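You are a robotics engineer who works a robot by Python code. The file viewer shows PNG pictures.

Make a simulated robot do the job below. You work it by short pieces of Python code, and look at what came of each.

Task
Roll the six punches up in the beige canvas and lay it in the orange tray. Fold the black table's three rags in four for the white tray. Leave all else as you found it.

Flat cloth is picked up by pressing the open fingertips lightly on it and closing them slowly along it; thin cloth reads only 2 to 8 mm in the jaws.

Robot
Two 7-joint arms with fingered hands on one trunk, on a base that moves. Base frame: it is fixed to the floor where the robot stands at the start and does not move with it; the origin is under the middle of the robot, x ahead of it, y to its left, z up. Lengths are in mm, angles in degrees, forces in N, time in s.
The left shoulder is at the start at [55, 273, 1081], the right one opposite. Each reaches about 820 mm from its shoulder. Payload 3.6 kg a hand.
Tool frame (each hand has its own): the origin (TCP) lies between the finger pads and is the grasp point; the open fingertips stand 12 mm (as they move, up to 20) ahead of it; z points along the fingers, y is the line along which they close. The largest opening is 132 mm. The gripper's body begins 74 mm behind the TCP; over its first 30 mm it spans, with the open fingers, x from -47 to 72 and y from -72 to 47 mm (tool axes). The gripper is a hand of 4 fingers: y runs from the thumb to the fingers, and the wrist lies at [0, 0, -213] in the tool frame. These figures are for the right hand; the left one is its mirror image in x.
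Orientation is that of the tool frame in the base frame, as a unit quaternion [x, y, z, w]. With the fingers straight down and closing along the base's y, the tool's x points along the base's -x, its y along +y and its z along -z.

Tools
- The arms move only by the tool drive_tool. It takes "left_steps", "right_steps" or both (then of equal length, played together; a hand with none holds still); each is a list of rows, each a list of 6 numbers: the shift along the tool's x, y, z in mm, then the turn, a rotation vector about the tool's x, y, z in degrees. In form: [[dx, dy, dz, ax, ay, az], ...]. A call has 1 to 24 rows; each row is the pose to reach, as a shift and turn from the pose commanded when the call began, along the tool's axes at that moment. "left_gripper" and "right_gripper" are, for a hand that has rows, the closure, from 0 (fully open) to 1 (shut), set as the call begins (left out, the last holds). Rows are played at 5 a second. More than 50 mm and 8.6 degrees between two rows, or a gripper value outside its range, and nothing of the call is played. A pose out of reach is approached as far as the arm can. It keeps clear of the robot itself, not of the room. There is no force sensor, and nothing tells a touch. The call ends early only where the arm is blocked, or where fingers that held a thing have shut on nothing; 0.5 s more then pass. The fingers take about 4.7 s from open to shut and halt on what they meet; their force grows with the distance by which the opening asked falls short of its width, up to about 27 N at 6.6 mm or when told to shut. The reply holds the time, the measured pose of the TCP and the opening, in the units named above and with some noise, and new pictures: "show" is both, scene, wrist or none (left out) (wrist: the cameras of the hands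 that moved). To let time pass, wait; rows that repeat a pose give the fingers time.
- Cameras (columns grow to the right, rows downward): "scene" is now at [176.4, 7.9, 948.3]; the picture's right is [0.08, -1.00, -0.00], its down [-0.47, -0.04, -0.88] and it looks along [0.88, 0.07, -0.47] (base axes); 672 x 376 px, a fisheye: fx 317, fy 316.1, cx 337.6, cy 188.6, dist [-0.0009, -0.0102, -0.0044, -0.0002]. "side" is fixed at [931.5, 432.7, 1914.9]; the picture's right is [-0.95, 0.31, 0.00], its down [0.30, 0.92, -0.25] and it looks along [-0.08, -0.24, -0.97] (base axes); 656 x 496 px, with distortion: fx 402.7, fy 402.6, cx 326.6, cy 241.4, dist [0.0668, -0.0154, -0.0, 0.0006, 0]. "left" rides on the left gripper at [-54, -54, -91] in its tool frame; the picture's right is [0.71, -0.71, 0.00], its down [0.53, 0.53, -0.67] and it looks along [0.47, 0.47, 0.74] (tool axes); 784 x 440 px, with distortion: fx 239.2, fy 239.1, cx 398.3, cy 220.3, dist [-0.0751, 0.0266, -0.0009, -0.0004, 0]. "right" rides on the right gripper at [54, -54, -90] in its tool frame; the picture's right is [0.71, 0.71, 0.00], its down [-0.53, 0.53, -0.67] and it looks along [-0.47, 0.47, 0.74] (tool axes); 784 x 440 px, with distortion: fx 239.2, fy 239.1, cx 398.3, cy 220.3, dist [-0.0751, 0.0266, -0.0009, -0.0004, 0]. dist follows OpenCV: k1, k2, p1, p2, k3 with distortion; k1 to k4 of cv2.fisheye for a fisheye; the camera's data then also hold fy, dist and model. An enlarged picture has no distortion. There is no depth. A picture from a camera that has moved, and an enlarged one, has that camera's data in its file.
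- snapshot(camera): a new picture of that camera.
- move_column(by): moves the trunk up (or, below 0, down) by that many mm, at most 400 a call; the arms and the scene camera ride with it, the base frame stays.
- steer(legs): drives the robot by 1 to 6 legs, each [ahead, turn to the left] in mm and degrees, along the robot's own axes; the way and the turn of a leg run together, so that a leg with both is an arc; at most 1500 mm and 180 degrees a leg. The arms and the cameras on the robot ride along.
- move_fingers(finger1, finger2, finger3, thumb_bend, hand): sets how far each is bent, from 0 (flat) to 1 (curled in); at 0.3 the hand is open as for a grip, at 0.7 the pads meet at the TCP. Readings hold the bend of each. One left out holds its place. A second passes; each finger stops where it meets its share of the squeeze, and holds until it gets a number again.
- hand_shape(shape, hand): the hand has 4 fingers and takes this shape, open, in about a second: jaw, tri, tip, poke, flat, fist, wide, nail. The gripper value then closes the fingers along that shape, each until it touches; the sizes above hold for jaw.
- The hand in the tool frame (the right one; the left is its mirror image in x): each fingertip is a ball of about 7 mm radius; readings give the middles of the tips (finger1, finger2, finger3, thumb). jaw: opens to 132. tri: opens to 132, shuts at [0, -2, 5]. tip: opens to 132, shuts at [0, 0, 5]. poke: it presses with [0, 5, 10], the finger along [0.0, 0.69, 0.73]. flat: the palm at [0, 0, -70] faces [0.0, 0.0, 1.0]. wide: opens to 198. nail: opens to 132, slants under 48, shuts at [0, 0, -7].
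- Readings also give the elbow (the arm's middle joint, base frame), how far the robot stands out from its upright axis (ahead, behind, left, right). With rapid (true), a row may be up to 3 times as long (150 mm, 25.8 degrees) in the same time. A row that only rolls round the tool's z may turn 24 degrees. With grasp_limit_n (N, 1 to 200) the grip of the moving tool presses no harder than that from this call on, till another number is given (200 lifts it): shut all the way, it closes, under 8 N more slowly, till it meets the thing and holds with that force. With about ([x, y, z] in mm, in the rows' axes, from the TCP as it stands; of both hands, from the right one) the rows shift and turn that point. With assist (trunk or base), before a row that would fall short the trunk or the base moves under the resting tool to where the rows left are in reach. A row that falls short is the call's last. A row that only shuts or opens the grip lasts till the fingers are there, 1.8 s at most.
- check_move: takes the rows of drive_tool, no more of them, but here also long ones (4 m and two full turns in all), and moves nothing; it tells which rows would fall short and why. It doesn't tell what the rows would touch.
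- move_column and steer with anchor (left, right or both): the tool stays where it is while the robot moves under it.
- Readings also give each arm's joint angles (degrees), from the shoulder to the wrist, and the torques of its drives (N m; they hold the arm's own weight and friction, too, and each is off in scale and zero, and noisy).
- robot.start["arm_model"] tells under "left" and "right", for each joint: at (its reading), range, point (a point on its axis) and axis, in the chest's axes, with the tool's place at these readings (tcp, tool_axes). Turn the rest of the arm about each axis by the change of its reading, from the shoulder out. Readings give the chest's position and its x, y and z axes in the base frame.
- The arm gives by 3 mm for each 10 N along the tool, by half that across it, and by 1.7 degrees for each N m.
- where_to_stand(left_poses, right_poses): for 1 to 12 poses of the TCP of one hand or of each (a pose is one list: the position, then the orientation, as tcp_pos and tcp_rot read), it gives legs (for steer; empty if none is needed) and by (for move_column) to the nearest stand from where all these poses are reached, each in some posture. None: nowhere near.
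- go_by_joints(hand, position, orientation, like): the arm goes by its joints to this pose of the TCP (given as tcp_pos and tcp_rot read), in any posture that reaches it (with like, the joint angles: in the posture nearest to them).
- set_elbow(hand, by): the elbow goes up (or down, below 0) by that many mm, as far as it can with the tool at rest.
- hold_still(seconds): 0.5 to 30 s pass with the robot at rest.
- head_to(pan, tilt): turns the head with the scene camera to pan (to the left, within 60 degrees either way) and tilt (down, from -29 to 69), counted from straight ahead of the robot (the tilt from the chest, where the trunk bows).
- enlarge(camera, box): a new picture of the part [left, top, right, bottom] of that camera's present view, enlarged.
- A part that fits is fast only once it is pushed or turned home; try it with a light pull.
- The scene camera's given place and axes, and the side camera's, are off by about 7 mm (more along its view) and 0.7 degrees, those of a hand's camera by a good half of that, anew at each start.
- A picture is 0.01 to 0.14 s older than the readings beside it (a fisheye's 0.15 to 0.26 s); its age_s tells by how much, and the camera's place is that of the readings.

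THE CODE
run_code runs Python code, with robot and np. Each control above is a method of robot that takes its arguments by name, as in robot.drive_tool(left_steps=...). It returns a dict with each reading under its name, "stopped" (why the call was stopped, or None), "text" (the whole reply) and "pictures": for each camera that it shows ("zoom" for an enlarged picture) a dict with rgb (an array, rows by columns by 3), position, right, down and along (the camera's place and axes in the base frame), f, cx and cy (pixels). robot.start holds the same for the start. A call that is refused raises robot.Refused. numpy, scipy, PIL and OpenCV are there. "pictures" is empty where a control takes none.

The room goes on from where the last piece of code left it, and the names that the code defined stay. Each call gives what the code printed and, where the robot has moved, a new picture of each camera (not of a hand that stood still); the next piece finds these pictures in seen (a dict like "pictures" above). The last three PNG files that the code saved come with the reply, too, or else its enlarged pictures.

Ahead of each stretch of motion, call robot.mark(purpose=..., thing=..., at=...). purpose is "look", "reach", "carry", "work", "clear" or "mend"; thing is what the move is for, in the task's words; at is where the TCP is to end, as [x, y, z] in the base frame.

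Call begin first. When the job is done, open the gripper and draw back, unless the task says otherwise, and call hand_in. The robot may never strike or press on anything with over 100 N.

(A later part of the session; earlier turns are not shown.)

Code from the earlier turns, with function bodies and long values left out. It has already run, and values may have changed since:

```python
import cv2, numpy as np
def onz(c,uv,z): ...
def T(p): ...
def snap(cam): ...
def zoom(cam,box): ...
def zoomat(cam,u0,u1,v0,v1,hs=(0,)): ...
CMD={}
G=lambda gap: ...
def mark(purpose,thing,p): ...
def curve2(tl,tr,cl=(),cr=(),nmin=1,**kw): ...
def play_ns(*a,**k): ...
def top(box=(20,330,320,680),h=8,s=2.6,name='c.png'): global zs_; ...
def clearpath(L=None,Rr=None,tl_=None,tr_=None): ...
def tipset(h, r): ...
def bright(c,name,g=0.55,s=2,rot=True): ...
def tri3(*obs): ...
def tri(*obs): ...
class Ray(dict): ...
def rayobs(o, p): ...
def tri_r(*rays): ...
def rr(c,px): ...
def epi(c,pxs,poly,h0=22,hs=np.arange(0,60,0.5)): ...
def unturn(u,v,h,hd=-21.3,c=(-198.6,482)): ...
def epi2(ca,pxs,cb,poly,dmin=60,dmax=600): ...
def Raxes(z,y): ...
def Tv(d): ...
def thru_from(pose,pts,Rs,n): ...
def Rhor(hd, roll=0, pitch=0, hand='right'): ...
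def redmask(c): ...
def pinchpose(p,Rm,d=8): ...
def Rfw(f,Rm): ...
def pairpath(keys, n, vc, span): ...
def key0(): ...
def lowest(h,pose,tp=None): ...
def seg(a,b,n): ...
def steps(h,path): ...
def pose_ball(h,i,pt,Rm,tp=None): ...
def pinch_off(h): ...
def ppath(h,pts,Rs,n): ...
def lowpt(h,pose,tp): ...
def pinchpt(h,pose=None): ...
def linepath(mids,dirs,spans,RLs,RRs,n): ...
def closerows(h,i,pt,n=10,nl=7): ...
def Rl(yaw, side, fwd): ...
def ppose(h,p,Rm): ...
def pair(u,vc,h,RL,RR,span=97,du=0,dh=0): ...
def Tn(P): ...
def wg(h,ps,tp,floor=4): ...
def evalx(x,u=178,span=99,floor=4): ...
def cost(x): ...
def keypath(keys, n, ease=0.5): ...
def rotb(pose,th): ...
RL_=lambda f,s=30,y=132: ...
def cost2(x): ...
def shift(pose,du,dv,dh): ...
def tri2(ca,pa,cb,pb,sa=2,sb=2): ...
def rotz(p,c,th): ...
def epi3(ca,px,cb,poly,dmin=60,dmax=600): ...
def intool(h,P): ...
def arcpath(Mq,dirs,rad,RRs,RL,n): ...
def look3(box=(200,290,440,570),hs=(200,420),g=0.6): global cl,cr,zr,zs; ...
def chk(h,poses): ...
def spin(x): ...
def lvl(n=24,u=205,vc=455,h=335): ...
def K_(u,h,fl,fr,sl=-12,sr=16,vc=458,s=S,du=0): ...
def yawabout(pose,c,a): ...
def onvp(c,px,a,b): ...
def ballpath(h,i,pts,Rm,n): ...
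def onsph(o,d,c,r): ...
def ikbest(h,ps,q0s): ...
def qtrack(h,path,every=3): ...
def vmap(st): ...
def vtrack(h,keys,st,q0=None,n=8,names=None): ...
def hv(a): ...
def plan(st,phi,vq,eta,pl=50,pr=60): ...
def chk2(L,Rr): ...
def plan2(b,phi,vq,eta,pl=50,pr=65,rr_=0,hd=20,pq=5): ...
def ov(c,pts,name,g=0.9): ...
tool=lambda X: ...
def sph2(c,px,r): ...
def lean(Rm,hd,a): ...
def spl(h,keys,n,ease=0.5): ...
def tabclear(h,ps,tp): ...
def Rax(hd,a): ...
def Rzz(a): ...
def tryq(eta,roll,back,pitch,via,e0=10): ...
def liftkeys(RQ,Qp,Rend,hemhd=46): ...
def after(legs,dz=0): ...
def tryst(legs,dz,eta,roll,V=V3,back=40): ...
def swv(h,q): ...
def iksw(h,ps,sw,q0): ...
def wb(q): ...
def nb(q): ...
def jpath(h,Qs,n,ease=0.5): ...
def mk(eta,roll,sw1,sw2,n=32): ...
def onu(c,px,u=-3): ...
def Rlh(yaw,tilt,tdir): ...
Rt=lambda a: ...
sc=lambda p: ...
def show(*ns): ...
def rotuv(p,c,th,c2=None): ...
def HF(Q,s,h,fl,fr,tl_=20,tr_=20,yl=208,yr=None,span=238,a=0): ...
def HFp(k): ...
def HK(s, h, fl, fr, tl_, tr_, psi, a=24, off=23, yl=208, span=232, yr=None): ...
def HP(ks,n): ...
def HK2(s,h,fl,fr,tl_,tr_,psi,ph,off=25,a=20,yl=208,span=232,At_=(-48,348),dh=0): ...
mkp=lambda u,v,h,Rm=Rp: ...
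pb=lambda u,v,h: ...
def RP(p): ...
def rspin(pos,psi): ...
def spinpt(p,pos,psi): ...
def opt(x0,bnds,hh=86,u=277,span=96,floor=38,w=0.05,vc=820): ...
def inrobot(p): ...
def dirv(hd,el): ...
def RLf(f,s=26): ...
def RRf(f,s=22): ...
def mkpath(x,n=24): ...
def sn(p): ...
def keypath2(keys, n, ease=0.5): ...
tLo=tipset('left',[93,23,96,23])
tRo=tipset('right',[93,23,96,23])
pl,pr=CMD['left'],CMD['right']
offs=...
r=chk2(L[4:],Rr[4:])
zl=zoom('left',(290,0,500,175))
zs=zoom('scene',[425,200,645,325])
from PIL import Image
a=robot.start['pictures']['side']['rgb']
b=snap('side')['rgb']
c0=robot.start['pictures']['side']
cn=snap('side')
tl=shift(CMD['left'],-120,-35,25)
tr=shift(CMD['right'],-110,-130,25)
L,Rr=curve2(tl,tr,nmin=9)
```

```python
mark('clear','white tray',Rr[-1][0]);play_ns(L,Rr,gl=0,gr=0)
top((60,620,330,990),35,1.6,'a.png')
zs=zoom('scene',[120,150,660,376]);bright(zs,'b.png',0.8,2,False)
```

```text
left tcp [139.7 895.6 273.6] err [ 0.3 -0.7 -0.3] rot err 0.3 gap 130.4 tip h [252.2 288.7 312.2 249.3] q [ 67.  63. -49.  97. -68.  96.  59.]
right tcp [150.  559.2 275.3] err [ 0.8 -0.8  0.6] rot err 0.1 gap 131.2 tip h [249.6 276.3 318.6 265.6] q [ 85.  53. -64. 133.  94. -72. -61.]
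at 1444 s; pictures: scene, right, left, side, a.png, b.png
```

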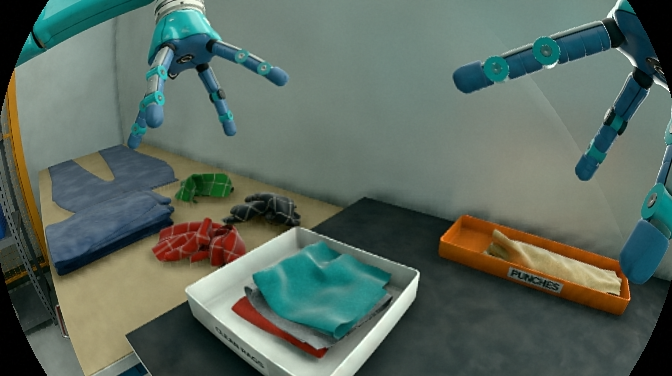

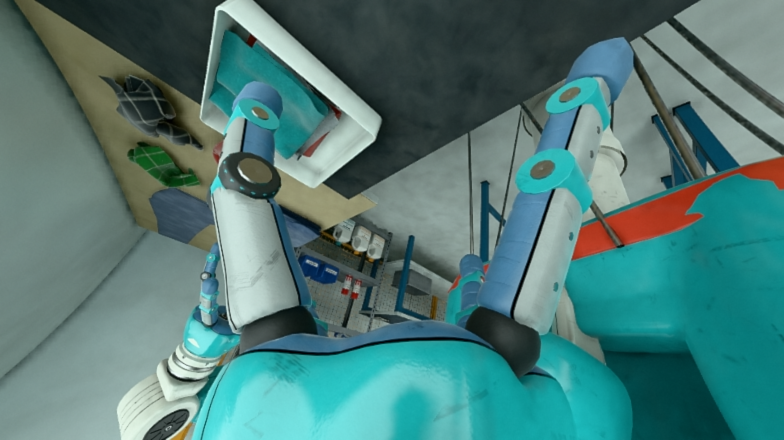

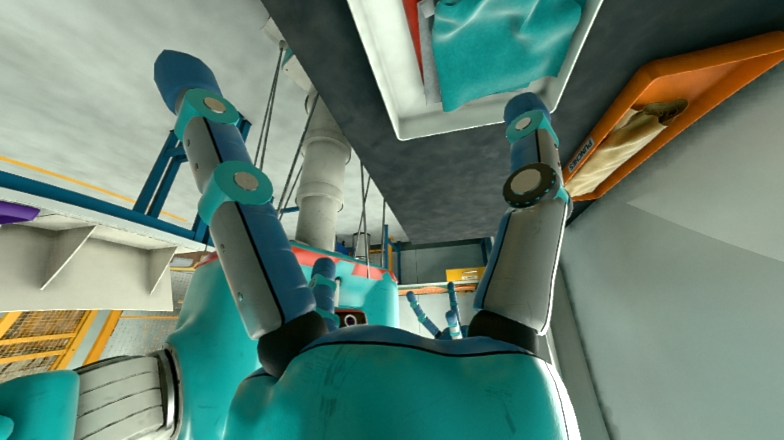

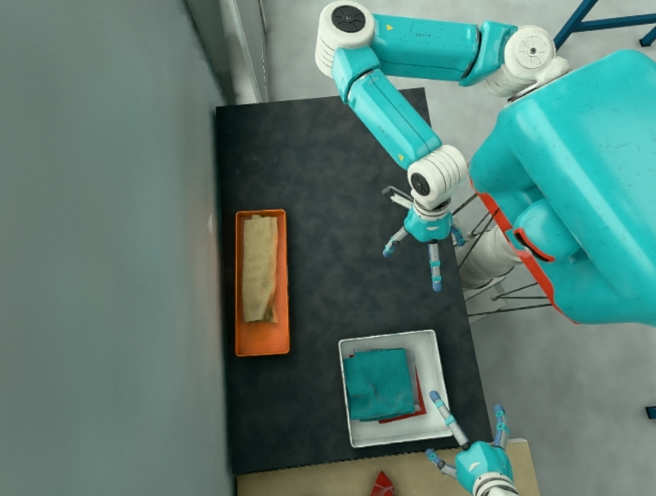

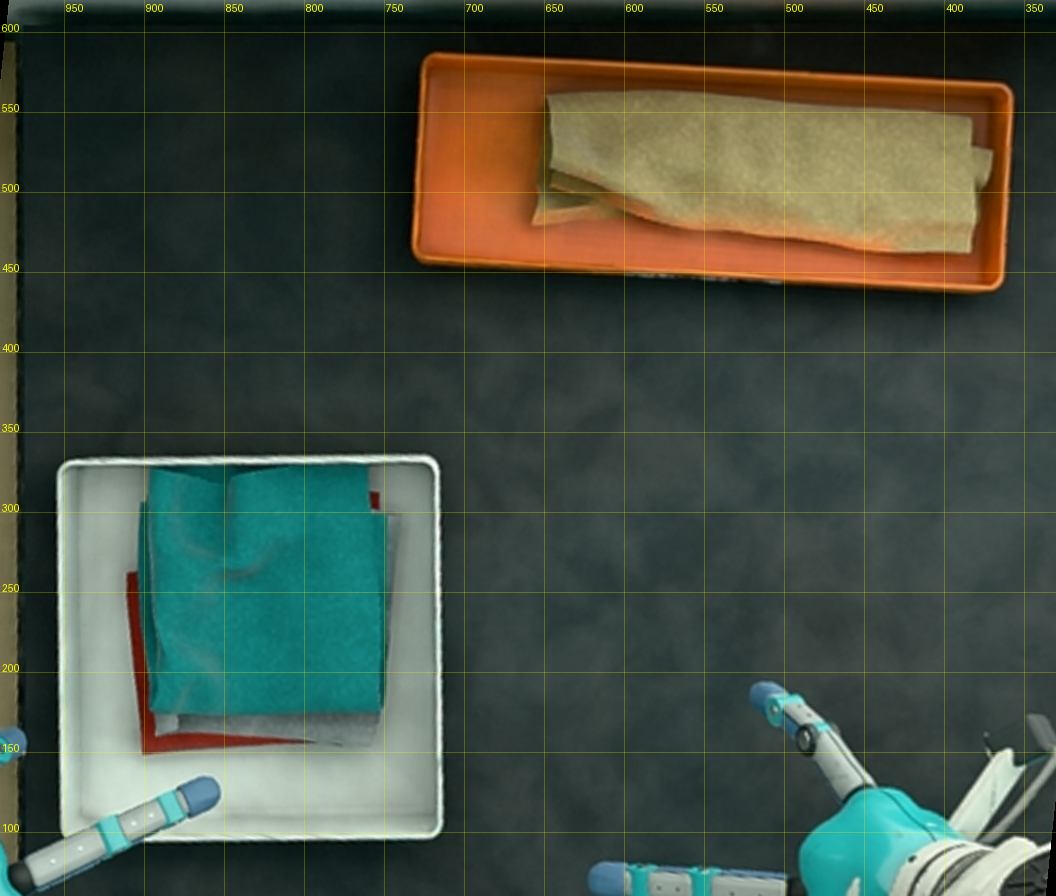

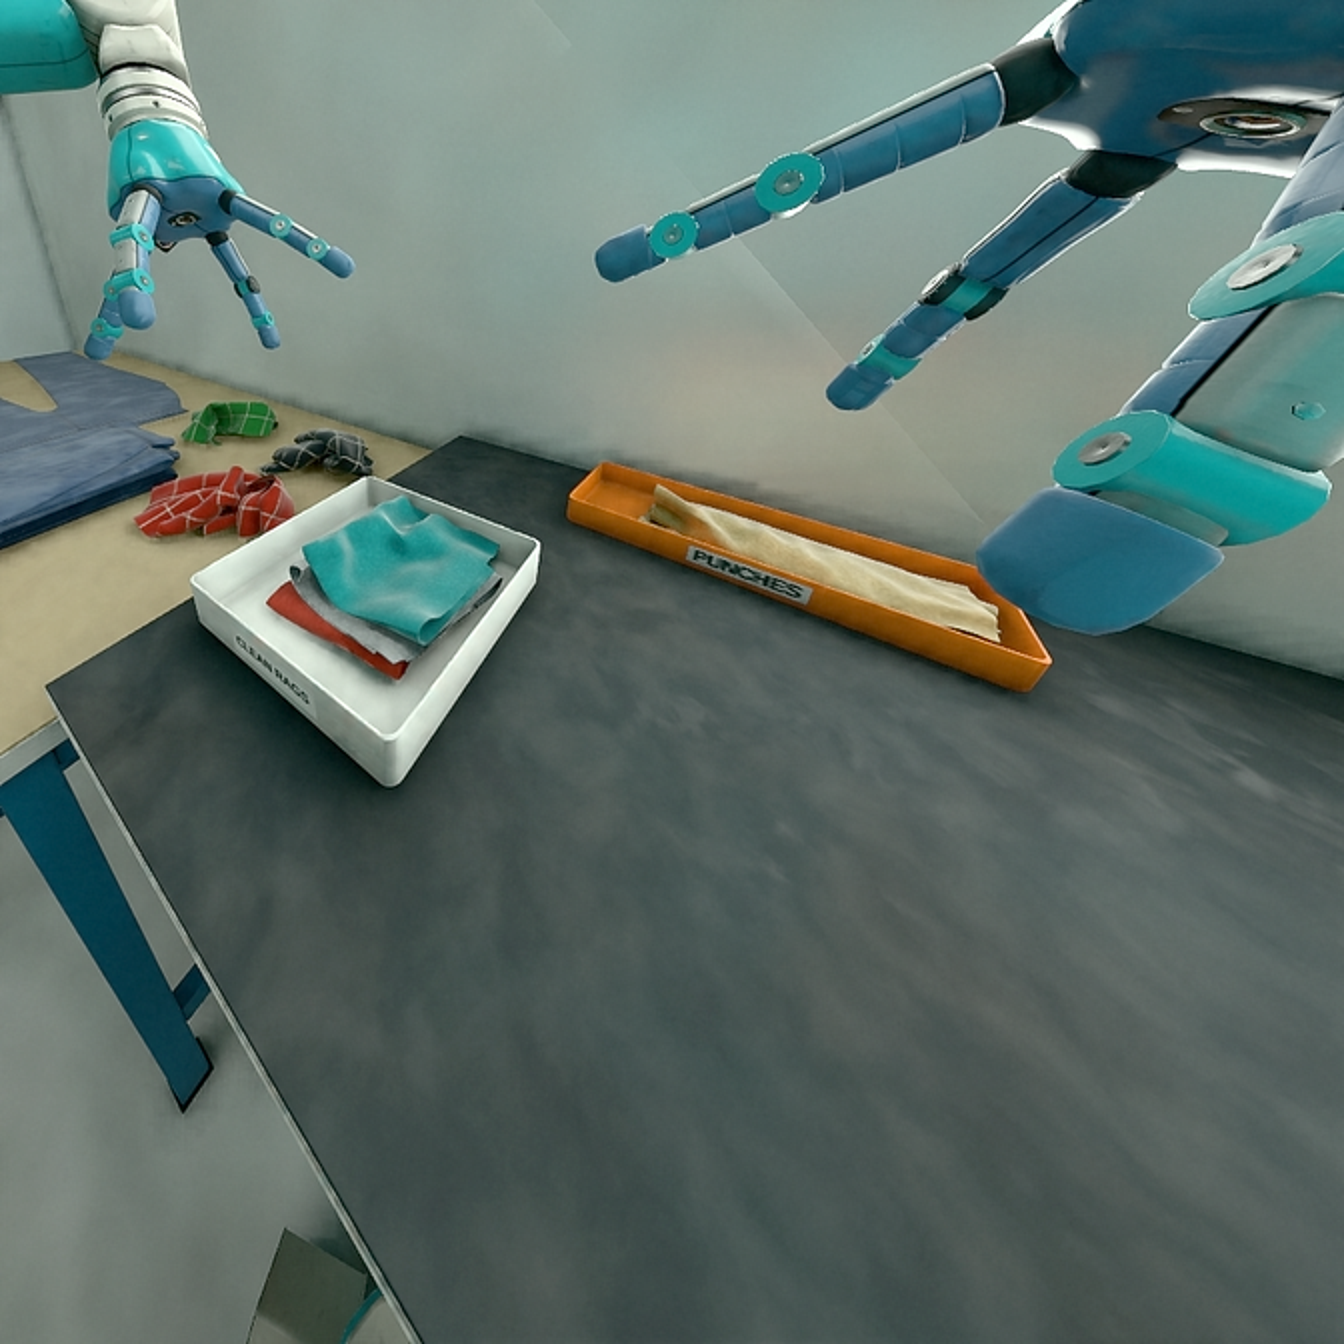

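Request:
hand_in()

```text
Handed in.
```

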